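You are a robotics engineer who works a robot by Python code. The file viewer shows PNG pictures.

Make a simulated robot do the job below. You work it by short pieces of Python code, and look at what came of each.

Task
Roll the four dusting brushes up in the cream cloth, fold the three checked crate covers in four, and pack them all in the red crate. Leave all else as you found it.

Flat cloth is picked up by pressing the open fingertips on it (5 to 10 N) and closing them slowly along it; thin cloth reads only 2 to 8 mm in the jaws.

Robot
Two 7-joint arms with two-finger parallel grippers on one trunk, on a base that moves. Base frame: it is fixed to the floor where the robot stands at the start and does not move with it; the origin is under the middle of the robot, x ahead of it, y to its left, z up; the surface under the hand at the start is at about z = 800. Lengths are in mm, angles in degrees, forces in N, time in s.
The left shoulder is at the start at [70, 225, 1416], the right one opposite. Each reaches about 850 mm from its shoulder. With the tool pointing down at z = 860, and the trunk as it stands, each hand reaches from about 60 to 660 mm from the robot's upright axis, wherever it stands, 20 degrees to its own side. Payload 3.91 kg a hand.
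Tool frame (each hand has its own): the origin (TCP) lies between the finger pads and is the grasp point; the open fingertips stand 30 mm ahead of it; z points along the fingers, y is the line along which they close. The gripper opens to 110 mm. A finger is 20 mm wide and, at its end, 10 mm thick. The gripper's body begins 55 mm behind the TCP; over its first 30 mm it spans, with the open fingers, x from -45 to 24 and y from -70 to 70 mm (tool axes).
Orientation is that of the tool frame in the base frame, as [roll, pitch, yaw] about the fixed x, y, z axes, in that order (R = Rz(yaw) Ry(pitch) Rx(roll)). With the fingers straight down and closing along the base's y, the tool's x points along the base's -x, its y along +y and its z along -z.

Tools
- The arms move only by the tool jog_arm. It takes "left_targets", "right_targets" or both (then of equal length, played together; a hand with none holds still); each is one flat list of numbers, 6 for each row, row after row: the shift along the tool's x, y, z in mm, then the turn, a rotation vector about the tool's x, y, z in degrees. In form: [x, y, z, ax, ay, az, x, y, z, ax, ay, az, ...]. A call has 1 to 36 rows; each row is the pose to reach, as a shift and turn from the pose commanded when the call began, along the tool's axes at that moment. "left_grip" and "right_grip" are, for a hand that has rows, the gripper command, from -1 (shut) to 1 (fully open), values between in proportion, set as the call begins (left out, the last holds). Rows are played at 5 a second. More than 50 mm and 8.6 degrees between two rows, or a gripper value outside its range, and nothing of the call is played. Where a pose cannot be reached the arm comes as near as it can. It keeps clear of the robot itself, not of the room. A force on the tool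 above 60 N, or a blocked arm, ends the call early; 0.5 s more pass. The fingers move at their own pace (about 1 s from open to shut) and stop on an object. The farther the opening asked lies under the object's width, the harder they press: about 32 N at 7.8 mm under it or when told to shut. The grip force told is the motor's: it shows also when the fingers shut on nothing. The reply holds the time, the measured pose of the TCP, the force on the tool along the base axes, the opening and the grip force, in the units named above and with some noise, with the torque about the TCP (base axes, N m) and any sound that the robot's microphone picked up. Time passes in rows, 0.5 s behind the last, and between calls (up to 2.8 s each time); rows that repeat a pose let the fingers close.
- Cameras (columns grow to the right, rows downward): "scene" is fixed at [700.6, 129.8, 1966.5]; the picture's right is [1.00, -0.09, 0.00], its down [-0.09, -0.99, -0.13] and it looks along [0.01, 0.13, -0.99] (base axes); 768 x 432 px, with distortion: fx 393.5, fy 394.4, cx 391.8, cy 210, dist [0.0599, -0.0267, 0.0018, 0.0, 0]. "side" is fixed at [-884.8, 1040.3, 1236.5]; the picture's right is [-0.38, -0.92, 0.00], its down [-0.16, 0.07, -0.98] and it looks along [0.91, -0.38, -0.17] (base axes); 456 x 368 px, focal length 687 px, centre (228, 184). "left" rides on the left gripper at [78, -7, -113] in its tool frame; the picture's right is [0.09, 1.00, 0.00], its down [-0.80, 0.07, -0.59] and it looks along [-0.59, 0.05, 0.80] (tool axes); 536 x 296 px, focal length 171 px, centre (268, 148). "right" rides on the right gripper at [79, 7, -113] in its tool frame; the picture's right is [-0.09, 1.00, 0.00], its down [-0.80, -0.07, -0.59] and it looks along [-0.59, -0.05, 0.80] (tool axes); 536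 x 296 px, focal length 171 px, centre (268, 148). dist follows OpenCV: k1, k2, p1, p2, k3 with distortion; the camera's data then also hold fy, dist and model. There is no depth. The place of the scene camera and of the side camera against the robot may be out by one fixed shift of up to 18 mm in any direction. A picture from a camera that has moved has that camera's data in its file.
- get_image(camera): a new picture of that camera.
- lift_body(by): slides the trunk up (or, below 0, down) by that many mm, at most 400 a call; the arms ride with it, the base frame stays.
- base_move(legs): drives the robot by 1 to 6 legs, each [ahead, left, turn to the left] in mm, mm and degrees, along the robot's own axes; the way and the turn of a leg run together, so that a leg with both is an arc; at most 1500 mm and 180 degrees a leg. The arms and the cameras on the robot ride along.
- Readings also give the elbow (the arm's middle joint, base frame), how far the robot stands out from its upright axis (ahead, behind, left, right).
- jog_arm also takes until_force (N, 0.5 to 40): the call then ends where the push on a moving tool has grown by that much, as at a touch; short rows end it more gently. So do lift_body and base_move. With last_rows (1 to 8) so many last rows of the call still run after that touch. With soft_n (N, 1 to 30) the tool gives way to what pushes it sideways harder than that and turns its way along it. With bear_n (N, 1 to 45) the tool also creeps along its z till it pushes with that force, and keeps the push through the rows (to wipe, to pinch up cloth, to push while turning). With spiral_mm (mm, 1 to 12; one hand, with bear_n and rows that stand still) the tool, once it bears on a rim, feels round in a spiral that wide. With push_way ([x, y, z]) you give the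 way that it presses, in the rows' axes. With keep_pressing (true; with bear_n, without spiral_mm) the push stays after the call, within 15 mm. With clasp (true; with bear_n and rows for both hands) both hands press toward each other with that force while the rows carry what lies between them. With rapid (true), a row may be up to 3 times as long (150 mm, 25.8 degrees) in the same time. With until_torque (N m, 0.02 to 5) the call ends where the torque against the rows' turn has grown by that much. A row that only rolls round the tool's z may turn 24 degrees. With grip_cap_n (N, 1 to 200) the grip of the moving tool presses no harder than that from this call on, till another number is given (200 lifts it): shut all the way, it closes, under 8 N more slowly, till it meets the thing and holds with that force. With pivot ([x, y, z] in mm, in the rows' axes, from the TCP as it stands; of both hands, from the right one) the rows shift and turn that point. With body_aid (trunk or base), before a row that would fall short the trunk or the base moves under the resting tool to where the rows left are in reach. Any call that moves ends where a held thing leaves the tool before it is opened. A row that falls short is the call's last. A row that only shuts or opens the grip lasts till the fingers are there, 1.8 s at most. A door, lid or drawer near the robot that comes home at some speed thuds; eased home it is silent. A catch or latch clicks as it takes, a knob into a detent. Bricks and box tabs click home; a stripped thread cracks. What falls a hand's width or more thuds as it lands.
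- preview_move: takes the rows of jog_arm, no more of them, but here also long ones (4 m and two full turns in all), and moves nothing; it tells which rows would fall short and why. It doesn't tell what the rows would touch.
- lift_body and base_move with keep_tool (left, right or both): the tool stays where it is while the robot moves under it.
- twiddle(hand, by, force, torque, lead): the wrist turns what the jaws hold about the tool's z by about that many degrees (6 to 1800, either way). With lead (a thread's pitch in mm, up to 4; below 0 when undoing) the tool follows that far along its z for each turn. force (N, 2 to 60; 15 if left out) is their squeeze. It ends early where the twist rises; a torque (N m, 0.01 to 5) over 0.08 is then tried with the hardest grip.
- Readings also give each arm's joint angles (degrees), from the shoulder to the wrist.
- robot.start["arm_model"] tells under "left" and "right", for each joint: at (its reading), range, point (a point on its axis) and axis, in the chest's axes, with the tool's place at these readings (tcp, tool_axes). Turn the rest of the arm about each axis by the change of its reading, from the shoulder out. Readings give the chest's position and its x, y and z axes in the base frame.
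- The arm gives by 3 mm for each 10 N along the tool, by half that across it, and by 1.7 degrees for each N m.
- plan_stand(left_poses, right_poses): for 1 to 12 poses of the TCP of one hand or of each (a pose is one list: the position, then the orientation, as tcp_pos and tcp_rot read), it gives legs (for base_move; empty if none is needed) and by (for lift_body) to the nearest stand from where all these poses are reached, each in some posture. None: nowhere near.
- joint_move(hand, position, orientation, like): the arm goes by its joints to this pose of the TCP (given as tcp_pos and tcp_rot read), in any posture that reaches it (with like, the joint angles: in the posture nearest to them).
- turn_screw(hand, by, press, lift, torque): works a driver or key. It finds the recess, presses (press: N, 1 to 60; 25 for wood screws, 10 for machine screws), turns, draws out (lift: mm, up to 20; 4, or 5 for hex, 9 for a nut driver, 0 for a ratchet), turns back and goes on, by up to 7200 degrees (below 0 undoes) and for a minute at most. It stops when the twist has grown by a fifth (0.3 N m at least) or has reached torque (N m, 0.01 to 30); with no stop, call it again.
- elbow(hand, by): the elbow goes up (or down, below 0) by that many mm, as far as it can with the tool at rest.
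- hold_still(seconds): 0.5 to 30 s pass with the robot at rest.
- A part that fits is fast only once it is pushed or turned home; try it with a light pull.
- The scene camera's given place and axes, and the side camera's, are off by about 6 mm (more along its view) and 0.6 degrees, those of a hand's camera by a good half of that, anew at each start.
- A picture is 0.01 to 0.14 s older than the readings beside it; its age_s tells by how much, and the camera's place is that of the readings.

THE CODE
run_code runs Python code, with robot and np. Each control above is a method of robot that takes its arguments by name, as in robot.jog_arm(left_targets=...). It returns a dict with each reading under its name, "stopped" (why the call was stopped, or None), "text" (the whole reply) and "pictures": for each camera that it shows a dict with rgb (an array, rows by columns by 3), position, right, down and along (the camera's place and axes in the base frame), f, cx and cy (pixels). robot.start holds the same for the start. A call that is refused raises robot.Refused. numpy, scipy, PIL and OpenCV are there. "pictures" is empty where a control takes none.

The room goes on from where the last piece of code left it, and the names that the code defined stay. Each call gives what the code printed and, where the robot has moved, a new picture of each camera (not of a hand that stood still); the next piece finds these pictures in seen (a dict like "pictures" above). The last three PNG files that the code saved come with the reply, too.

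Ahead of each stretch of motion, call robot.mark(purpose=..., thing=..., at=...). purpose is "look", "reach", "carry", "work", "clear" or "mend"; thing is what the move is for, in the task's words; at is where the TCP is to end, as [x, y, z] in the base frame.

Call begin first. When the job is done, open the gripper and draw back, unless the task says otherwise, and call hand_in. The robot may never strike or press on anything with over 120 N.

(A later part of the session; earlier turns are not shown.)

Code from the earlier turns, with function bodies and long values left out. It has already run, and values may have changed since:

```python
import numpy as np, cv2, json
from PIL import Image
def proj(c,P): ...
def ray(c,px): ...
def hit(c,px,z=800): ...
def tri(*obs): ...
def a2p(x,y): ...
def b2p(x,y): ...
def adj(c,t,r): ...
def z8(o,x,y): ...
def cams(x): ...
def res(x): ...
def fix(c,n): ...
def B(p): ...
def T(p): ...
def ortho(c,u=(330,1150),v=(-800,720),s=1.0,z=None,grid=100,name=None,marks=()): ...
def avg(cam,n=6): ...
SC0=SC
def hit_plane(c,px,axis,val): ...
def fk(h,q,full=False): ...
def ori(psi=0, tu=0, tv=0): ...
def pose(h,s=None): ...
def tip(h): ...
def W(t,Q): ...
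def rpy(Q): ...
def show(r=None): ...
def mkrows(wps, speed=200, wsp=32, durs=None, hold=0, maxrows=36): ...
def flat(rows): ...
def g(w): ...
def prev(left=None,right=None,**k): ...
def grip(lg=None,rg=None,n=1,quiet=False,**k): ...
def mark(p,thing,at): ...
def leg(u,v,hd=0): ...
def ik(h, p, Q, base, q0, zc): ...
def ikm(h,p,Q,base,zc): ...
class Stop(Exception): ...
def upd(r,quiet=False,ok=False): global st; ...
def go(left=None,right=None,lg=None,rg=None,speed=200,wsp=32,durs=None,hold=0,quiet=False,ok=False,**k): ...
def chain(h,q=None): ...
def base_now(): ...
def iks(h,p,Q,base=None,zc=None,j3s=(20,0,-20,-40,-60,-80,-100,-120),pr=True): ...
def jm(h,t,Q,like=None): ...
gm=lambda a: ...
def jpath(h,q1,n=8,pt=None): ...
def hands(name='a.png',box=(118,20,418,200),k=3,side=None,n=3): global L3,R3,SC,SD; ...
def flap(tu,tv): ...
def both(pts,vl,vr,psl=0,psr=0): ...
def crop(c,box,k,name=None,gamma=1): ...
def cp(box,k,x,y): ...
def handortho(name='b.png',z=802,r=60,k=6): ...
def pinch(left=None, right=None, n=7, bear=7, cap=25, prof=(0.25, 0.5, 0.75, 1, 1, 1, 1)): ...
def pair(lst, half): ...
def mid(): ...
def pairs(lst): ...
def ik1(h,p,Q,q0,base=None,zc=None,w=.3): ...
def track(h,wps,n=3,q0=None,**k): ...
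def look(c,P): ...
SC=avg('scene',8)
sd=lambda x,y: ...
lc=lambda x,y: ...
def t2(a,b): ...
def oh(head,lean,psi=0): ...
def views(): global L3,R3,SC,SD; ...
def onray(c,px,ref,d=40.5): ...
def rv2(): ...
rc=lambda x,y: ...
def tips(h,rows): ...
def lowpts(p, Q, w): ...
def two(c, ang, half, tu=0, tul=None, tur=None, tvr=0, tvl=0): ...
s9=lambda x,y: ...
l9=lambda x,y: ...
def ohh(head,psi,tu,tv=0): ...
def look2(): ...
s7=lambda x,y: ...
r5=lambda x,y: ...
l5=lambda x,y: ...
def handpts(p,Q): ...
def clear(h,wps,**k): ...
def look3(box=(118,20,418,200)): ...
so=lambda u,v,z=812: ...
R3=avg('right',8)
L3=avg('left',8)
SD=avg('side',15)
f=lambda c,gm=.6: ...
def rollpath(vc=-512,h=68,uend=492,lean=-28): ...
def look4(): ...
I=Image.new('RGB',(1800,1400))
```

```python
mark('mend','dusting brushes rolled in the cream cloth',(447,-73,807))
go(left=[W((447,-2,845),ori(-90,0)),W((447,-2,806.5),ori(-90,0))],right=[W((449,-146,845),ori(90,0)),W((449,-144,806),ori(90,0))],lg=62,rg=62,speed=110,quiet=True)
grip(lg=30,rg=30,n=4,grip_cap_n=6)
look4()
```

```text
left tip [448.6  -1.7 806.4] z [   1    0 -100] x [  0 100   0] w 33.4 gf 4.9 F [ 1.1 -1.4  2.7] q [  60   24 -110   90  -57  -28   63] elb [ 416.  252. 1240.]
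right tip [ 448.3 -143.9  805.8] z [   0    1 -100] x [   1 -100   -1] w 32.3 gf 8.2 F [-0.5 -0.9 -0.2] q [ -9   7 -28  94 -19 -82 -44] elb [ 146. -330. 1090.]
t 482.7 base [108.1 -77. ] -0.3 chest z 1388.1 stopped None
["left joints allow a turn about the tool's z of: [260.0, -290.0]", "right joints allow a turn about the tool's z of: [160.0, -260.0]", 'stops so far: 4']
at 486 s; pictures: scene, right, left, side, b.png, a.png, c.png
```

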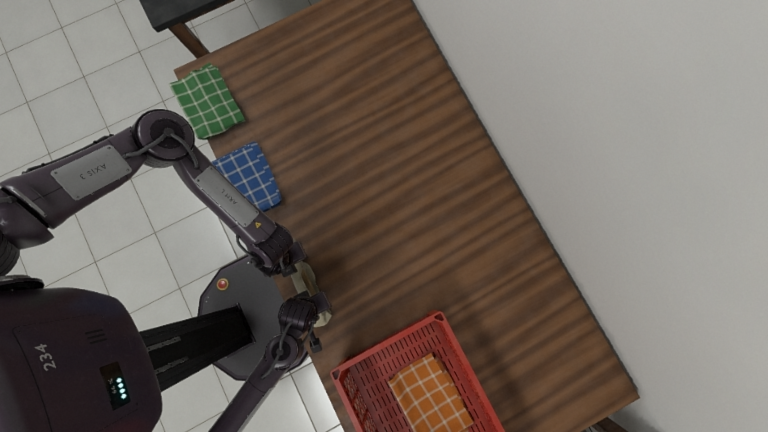

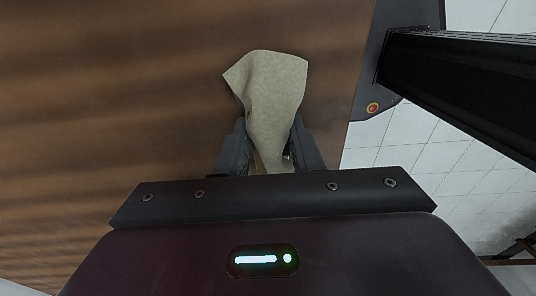

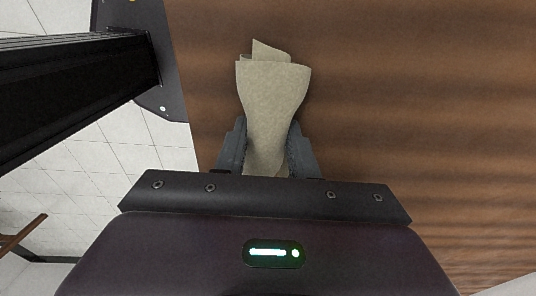

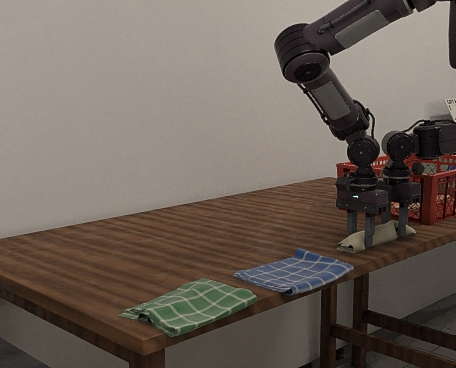

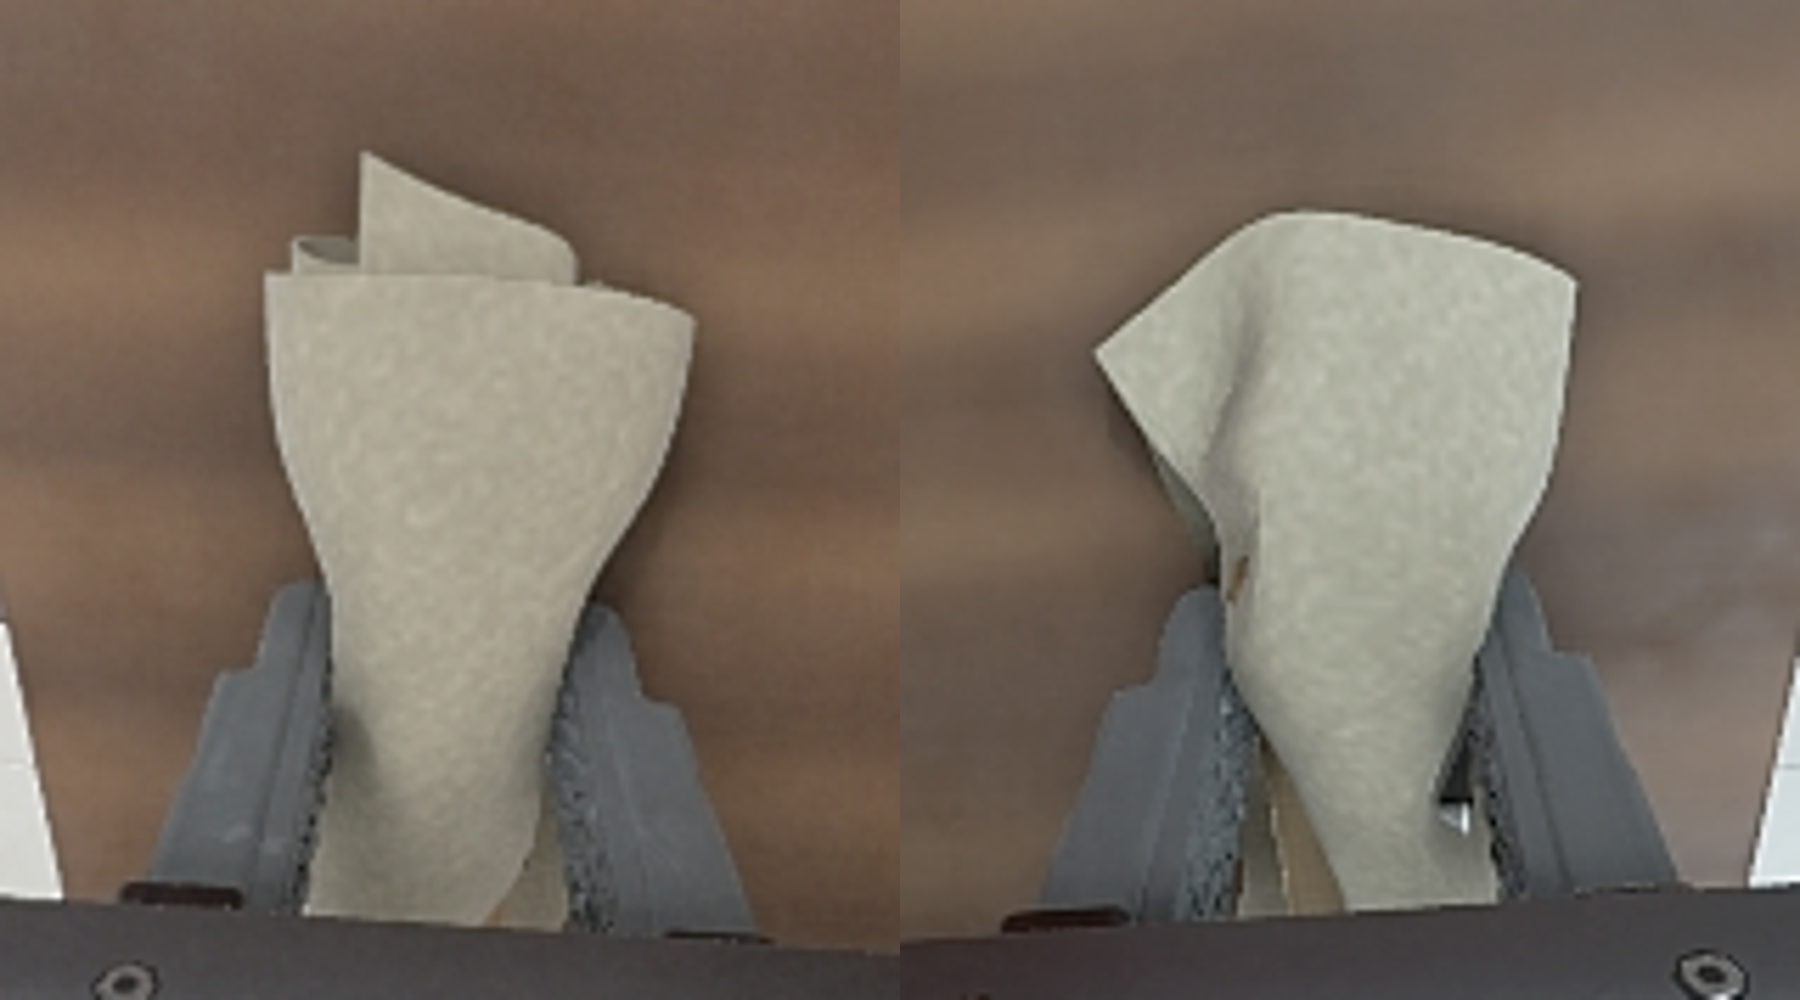

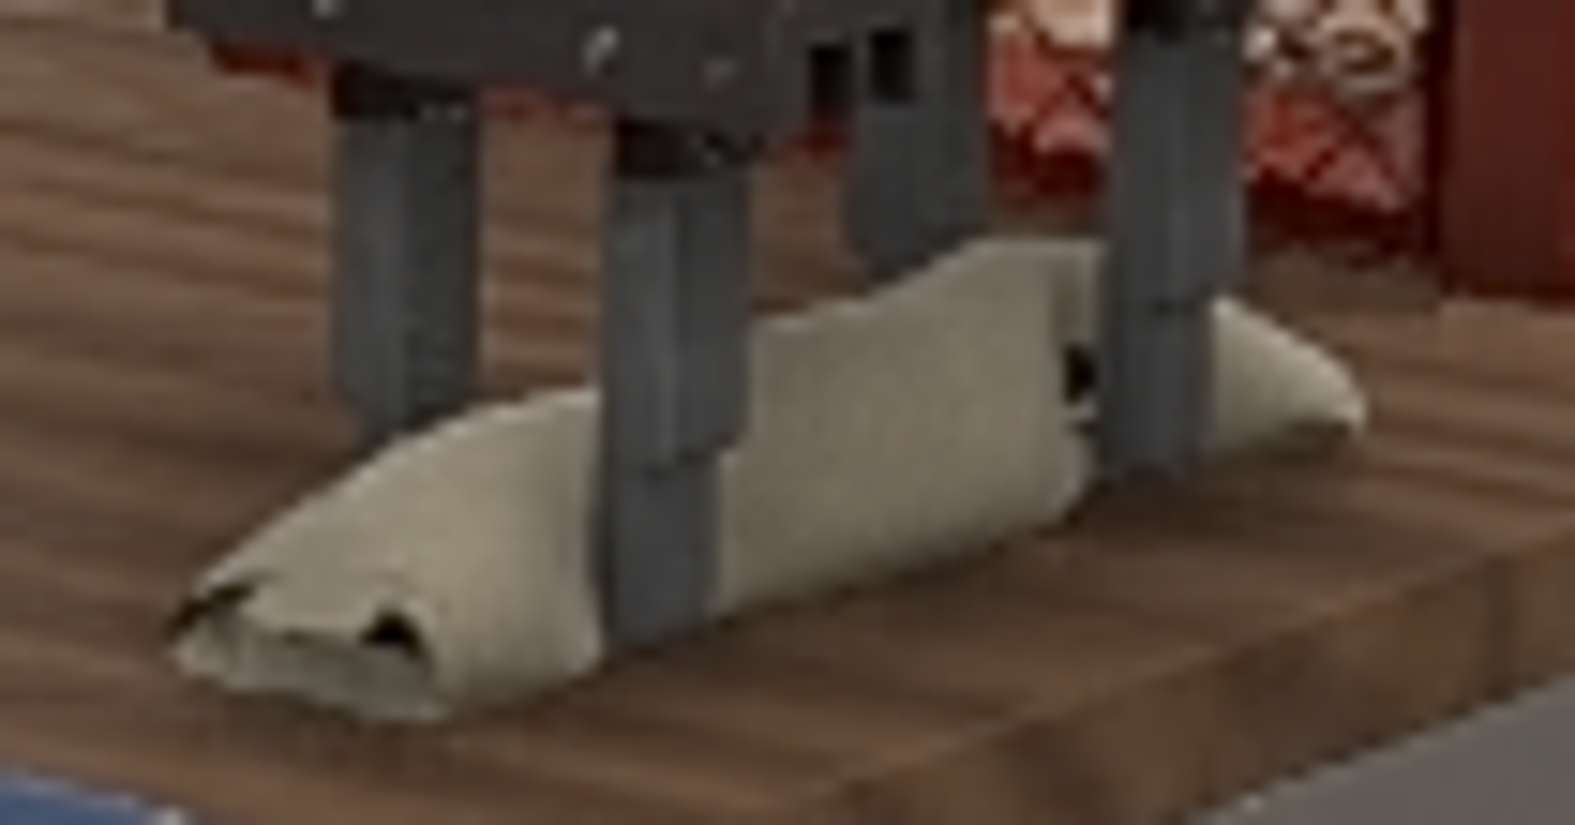

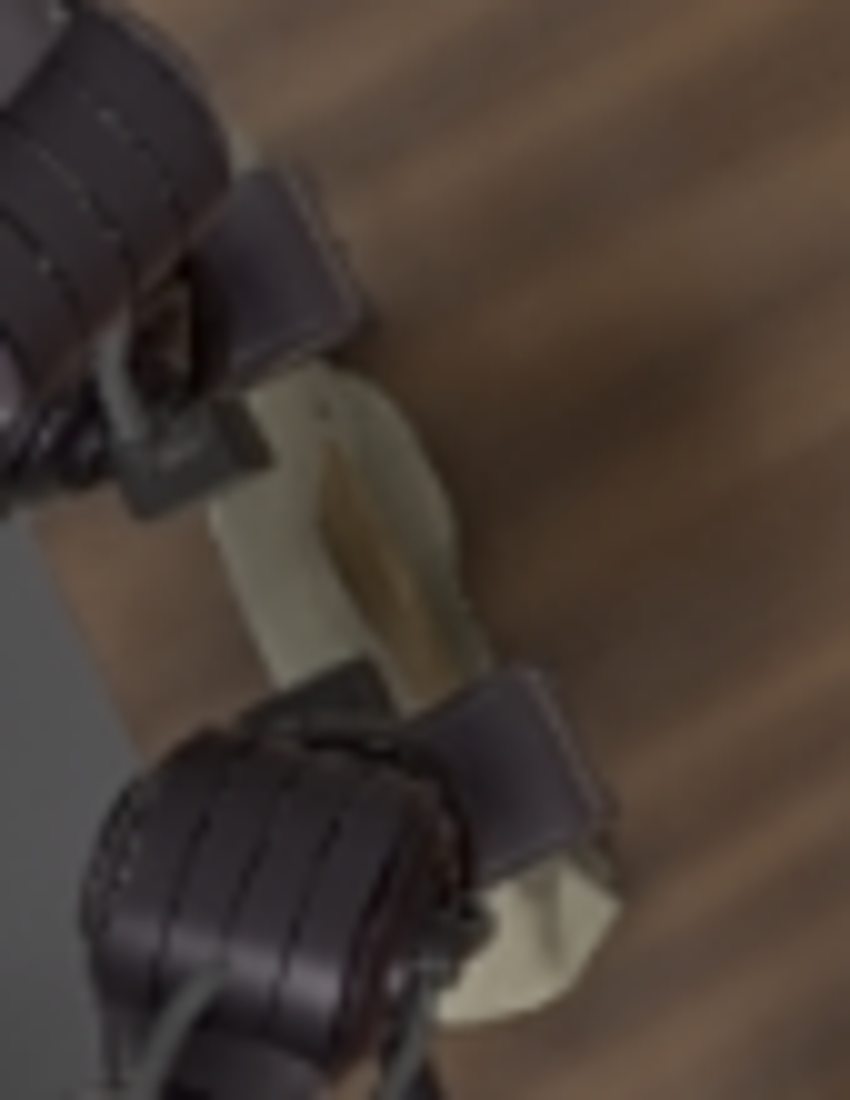

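```python
mark('mend','dusting brushes rolled in the cream cloth',(470,-73,890))
go(left=[W((470,-1.7,890),ori(-90,0))],right=[W((470,-143.9,889.5),ori(90,0))],speed=110)
look4();crop(SD,(325,170,430,250),13,'a.png',gamma=.8)
```

```text
left tip [470.1  -1.2 890.3] z [   0    0 -100] x [  0 100   0] w 33.0 gf 3.5 F [ 4.5 -2.6 -1.1] q [  68   27 -104  100  -70  -24   72] elb [ 431.  267. 1280.]
right tip [ 470.8 -144.1  890. ] z [   1    0 -100] x [   0 -100    0] w 32.3 gf 7.0 F [-1.6  2.2 -2.4] q [ -9   1 -22 106 -22 -96 -47] elb [ 146. -300. 1089.]
t 487.7 base [108.1 -77. ] -0.3 chest z 1388.0 stopped None
["left joints allow a turn about the tool's z of: [260.0, -110.0]", "right joints allow a turn about the tool's z of: [30.0, -110.0]", 'stops so far: 4']
at 491 s; pictures: scene, right, left, side, b.png, c.png, a.png
```

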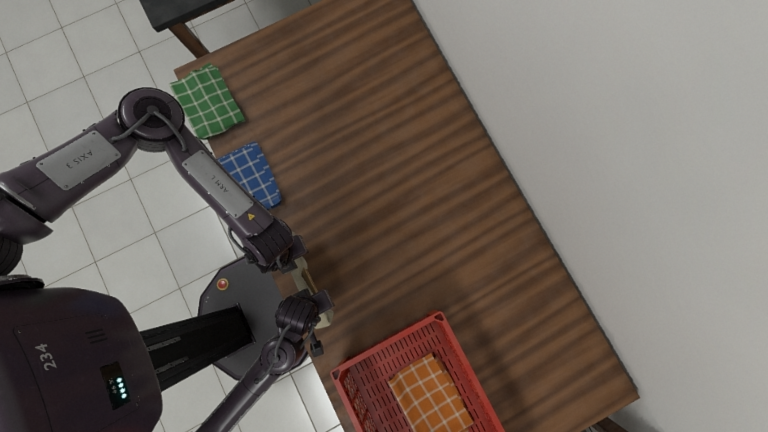

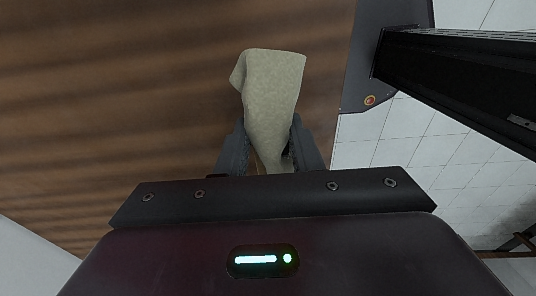

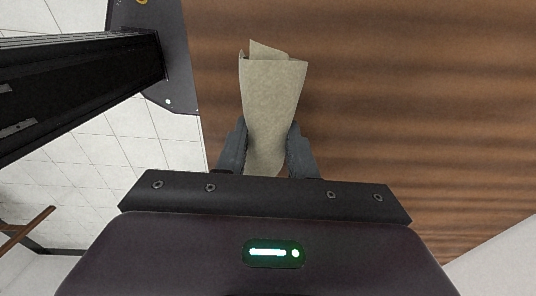

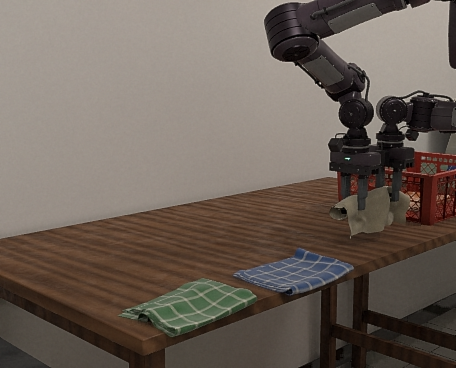

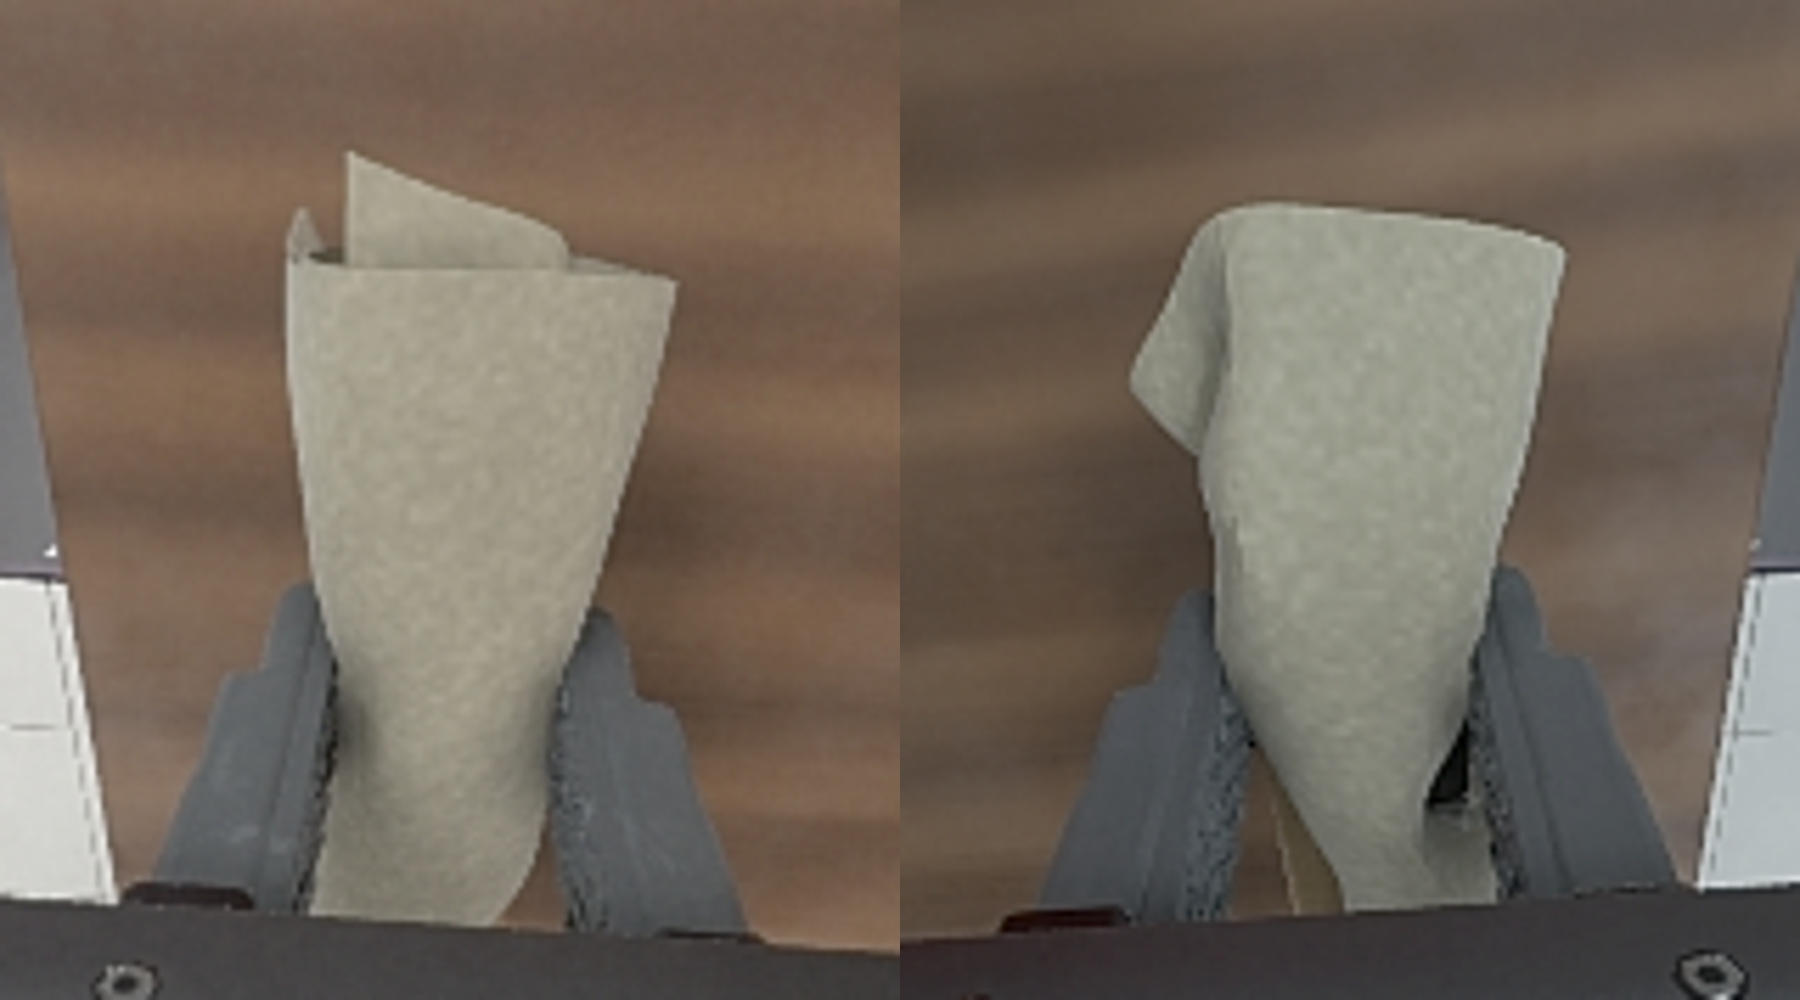

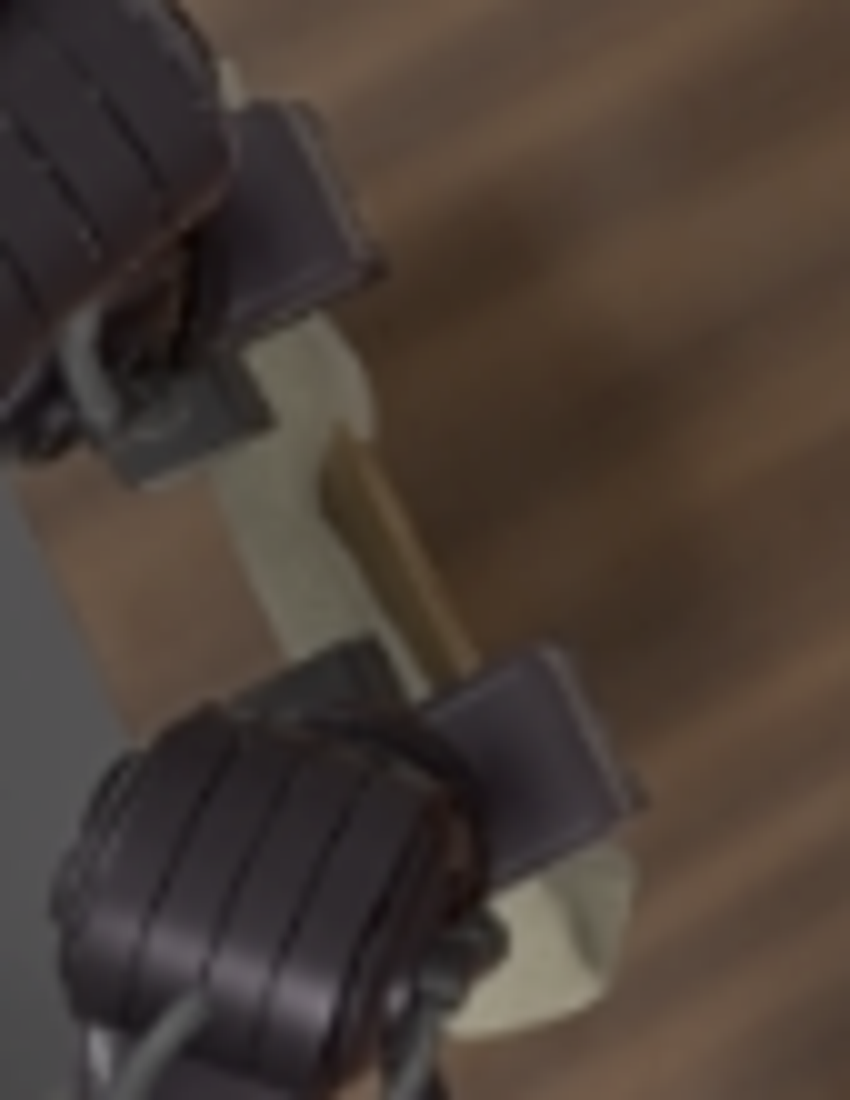

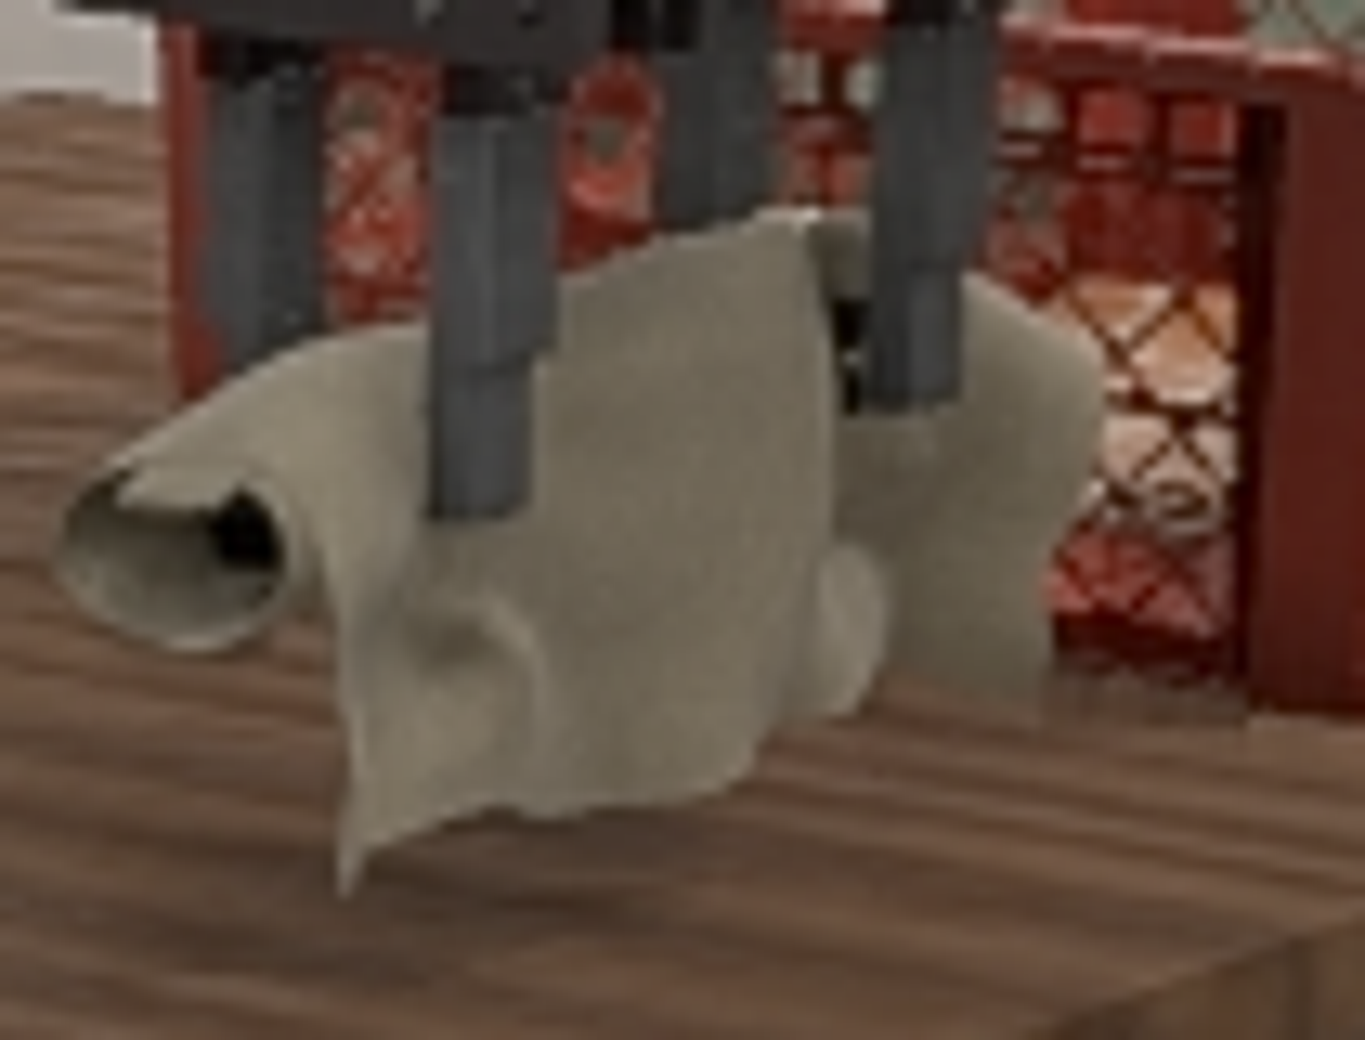

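```python
mark('mend','dusting brushes rolled in the cream cloth',(555,-73,810))
Lw,Rw=both([(488,864,0),(524,834,0),(555,809,0)],-1.5,-144,-90,90)
go(left=Lw,right=Rw,speed=100,quiet=True)
grip(lg=58,rg=58,quiet=True)
Lw=[W((555,0,862),ori(-90,0)),W((525,25,878),ori(-45,3)),W((492,32,850),ori(0,2))];Rw=[W((555,-146,862),ori(90,0)),W((525,-165,878),ori(45,8)),W((492,-172,850),ori(0,4))]
track('left',Lw,1);track('right',Rw,1);print(prev(left=Lw,right=Rw)['text'])
go(left=Lw[:1],right=Rw[:1],speed=120)
views()
def orth2(u=(430,640),v=(-240,100),z=803,k=4):
    H=int((u[1]-u[0])*k);Wd=int((v[1]-v[0])*k);I=Image.new('RGB',(Wd,2*H+10))
    for i,c in enumerate((L3,R3)): I.paste(Image.fromarray((255*(np.array(ortho(c,u,v,k,z=z,grid=20))/255.)**.75).astype('u1')),(0,i*(H+10)))
    I.save('b.png');ortho(SC,u,v,k,z=z,grid=20,name='c.png')
orth2();crop(SD,(295,195,410,260),14,'a.png',gamma=.8)
```

```text
l [  68   21 -103   79  -65  -16   57] 0.0 [ 443.  235. 1276.]
l [ 62  31 -96  92 -68 -27 102] 0.0 [ 416.  282. 1264.]
l [ 52  33 -90  93 -68 -33 143] 0.0 [ 387.  293. 1230.]
r [  6  -2 -19  85 -21 -92 -50] 0.0 [ 227. -284. 1092.]
r [ -4   6 -27 101   2 -87 -19] 0.0 [ 173. -328. 1088.]
r [ -8   5 -29  99  23 -86   6] 0.0 [ 154. -321. 1088.]
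18 rows: every row is in reach
every row is in reach
left tip [554.7   0.6 862.4] z [   1    0 -100] x [  0 100   0] w 57.6 gf 0.1 F [ 3.8 -1.5 -0.2] q [  68   21 -104   80  -65  -17   58] elb [ 441.  237. 1278.]
right tip [ 554.7 -146.8  862.2] z [   0    0 -100] x [   0 -100    0] w 58.3 gf 0.1 F [ 1.2  1.6 -1.1] q [  5  -2 -18  86 -23 -92 -50] elb [ 221. -283. 1092.]
t 495.4 base [108.1 -77. ] -0.3 chest z 1388.7 stopped None
["left joints allow a turn about the tool's z of: [250.0, -130.0]", "right joints allow a turn about the tool's z of: [190.0, -180.0]", 'stops so far: 4']
at 495 s; pictures: scene, right, left, side, b.png, c.png, a.png
```

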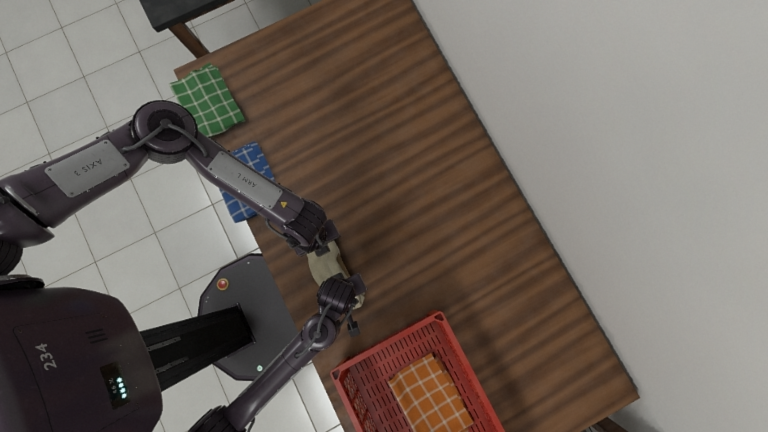

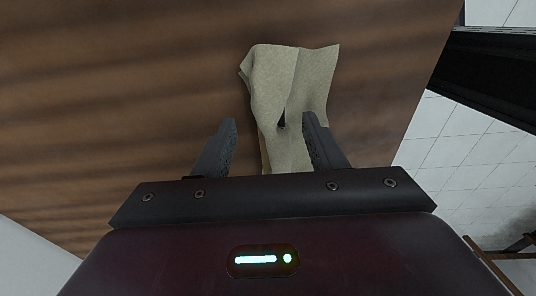

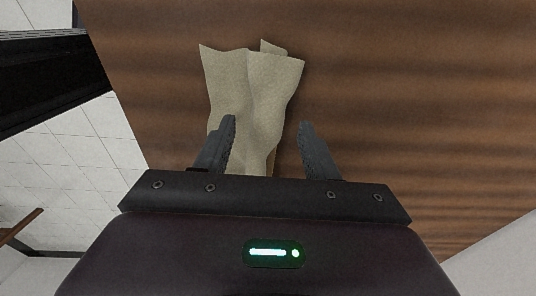

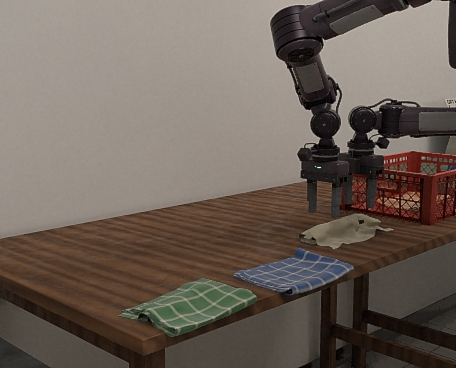

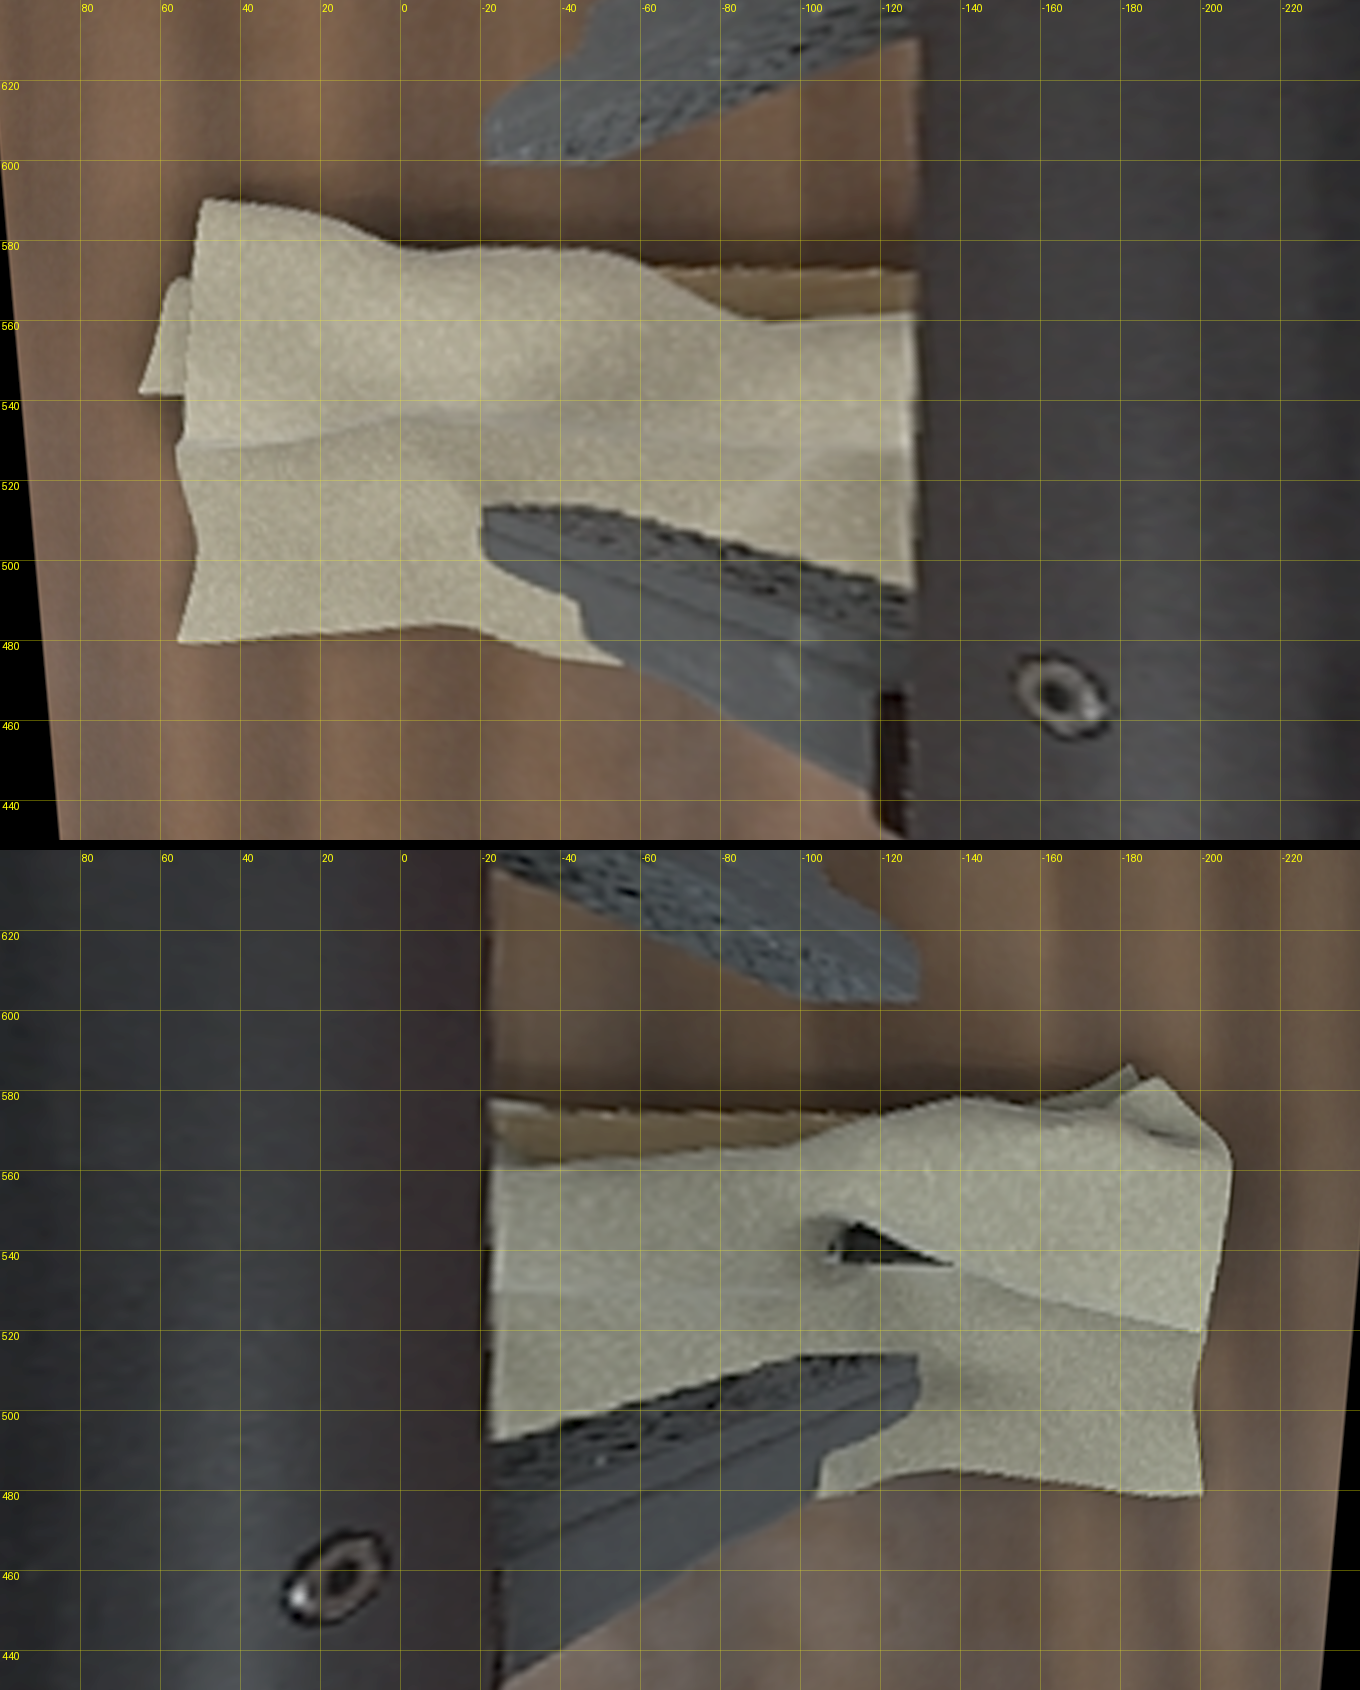

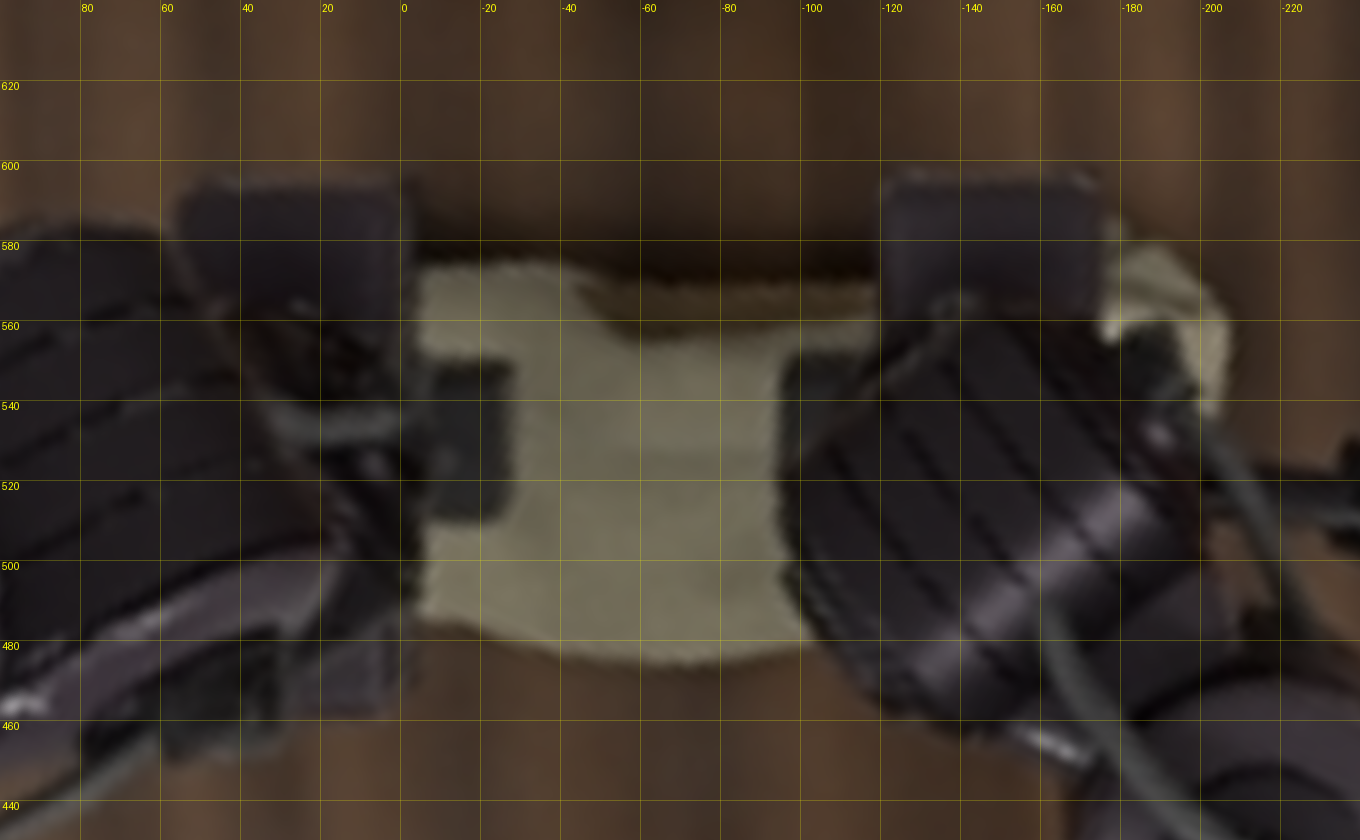

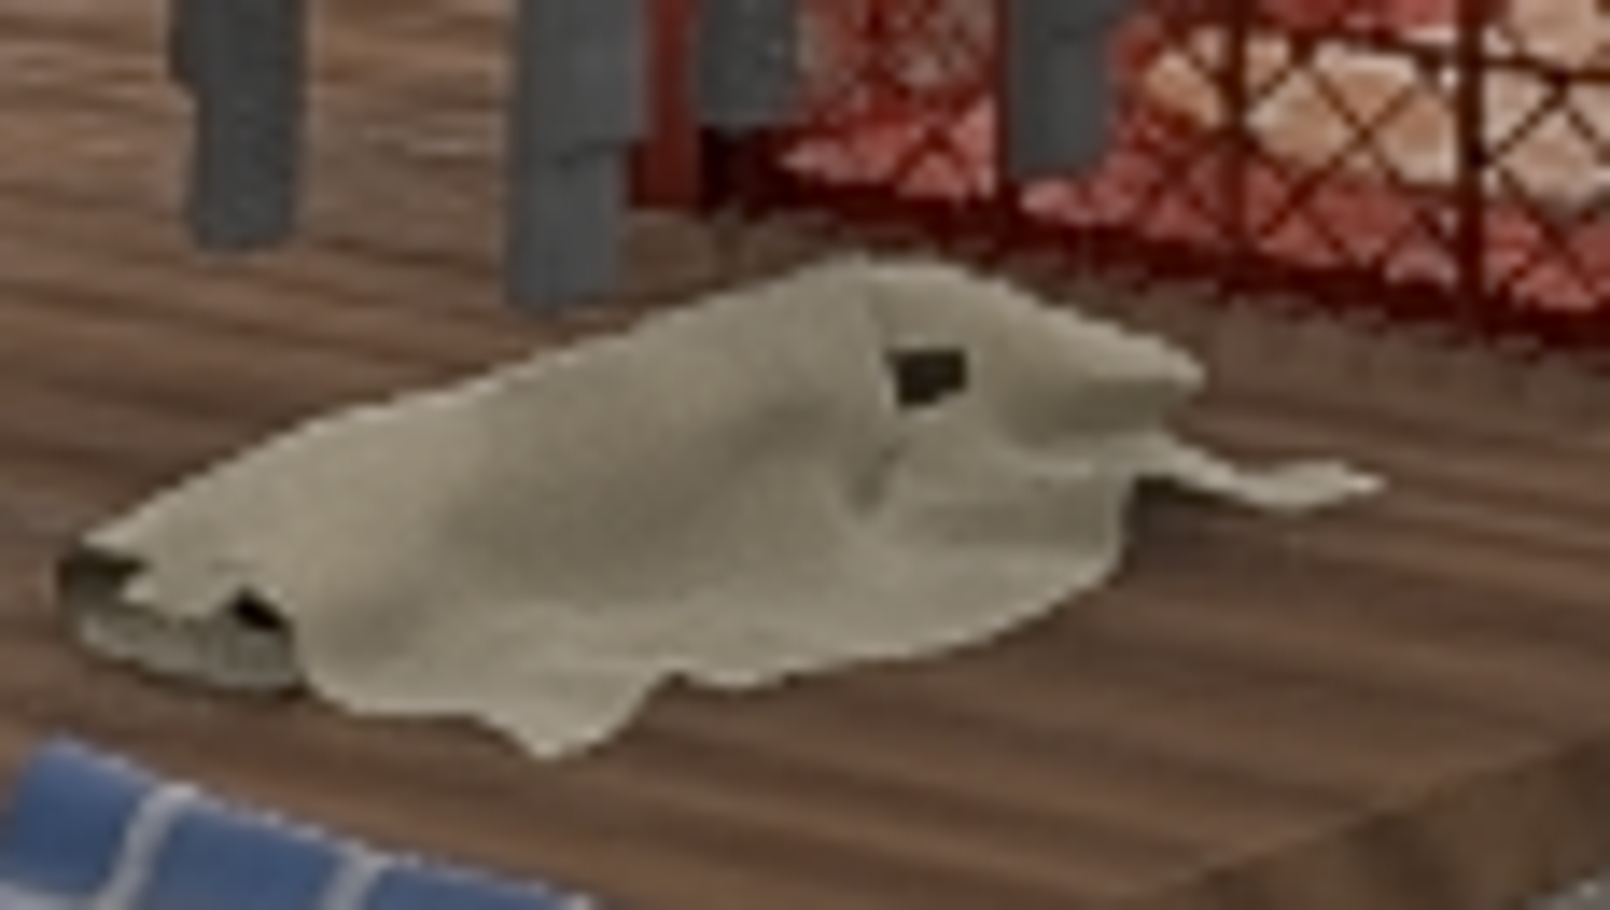

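```python
Lw=[W((500,0,858),ori(-90,25)),W((458,0,826),ori(-90,48))];Rw=[W((500,-143,858),ori(90,25)),W((458,-138,826),ori(90,48))]
mark('mend','cream cloth',(458,-69,826))
go(left=Lw,right=Rw,lg=28,rg=28,speed=140)
def look5(k=5,box=(228,20,408,200),box2=(128,20,308,200)):
    views()
    I=Image.new('RGB',(1800,900))
    I.paste(f(L3,.7).crop(box).resize((900,900),Image.BICUBIC),(0,0))
    I.paste(f(R3,.7).crop(box2).resize((900,900),Image.BICUBIC),(900,0));I.save('b.png')
look5();crop(SD,(295,195,410,260),14,'a.png',gamma=.8)
```

```text
left tip [457.9   0.2 825.7] z [ 75   0 -67] x [  0 100   1] w 29.7 gf 0.1 F [ 4.9 -3.1  1. ] q [  65    8 -146  100  -21  -82   77] elb [ 440.  177. 1244.]
right tip [ 458.3 -139.2  826. ] z [ 74   0 -67] x [   1 -100    1] w 30.4 gf 0.1 F [ 2.2  2.  -0.2] q [  22   27 -110   92   70  -54  -45] elb [ 272. -419. 1128.]
t 497.8 base [108.2 -77. ] -0.3 chest z 1387.1 stopped None
["left joints allow a turn about the tool's z of: [290.0, -110.0]", "right joints allow a turn about the tool's z of: [270.0, -180.0]", 'stops so far: 4']
at 498 s; pictures: scene, right, left, side, b.png, a.png
```

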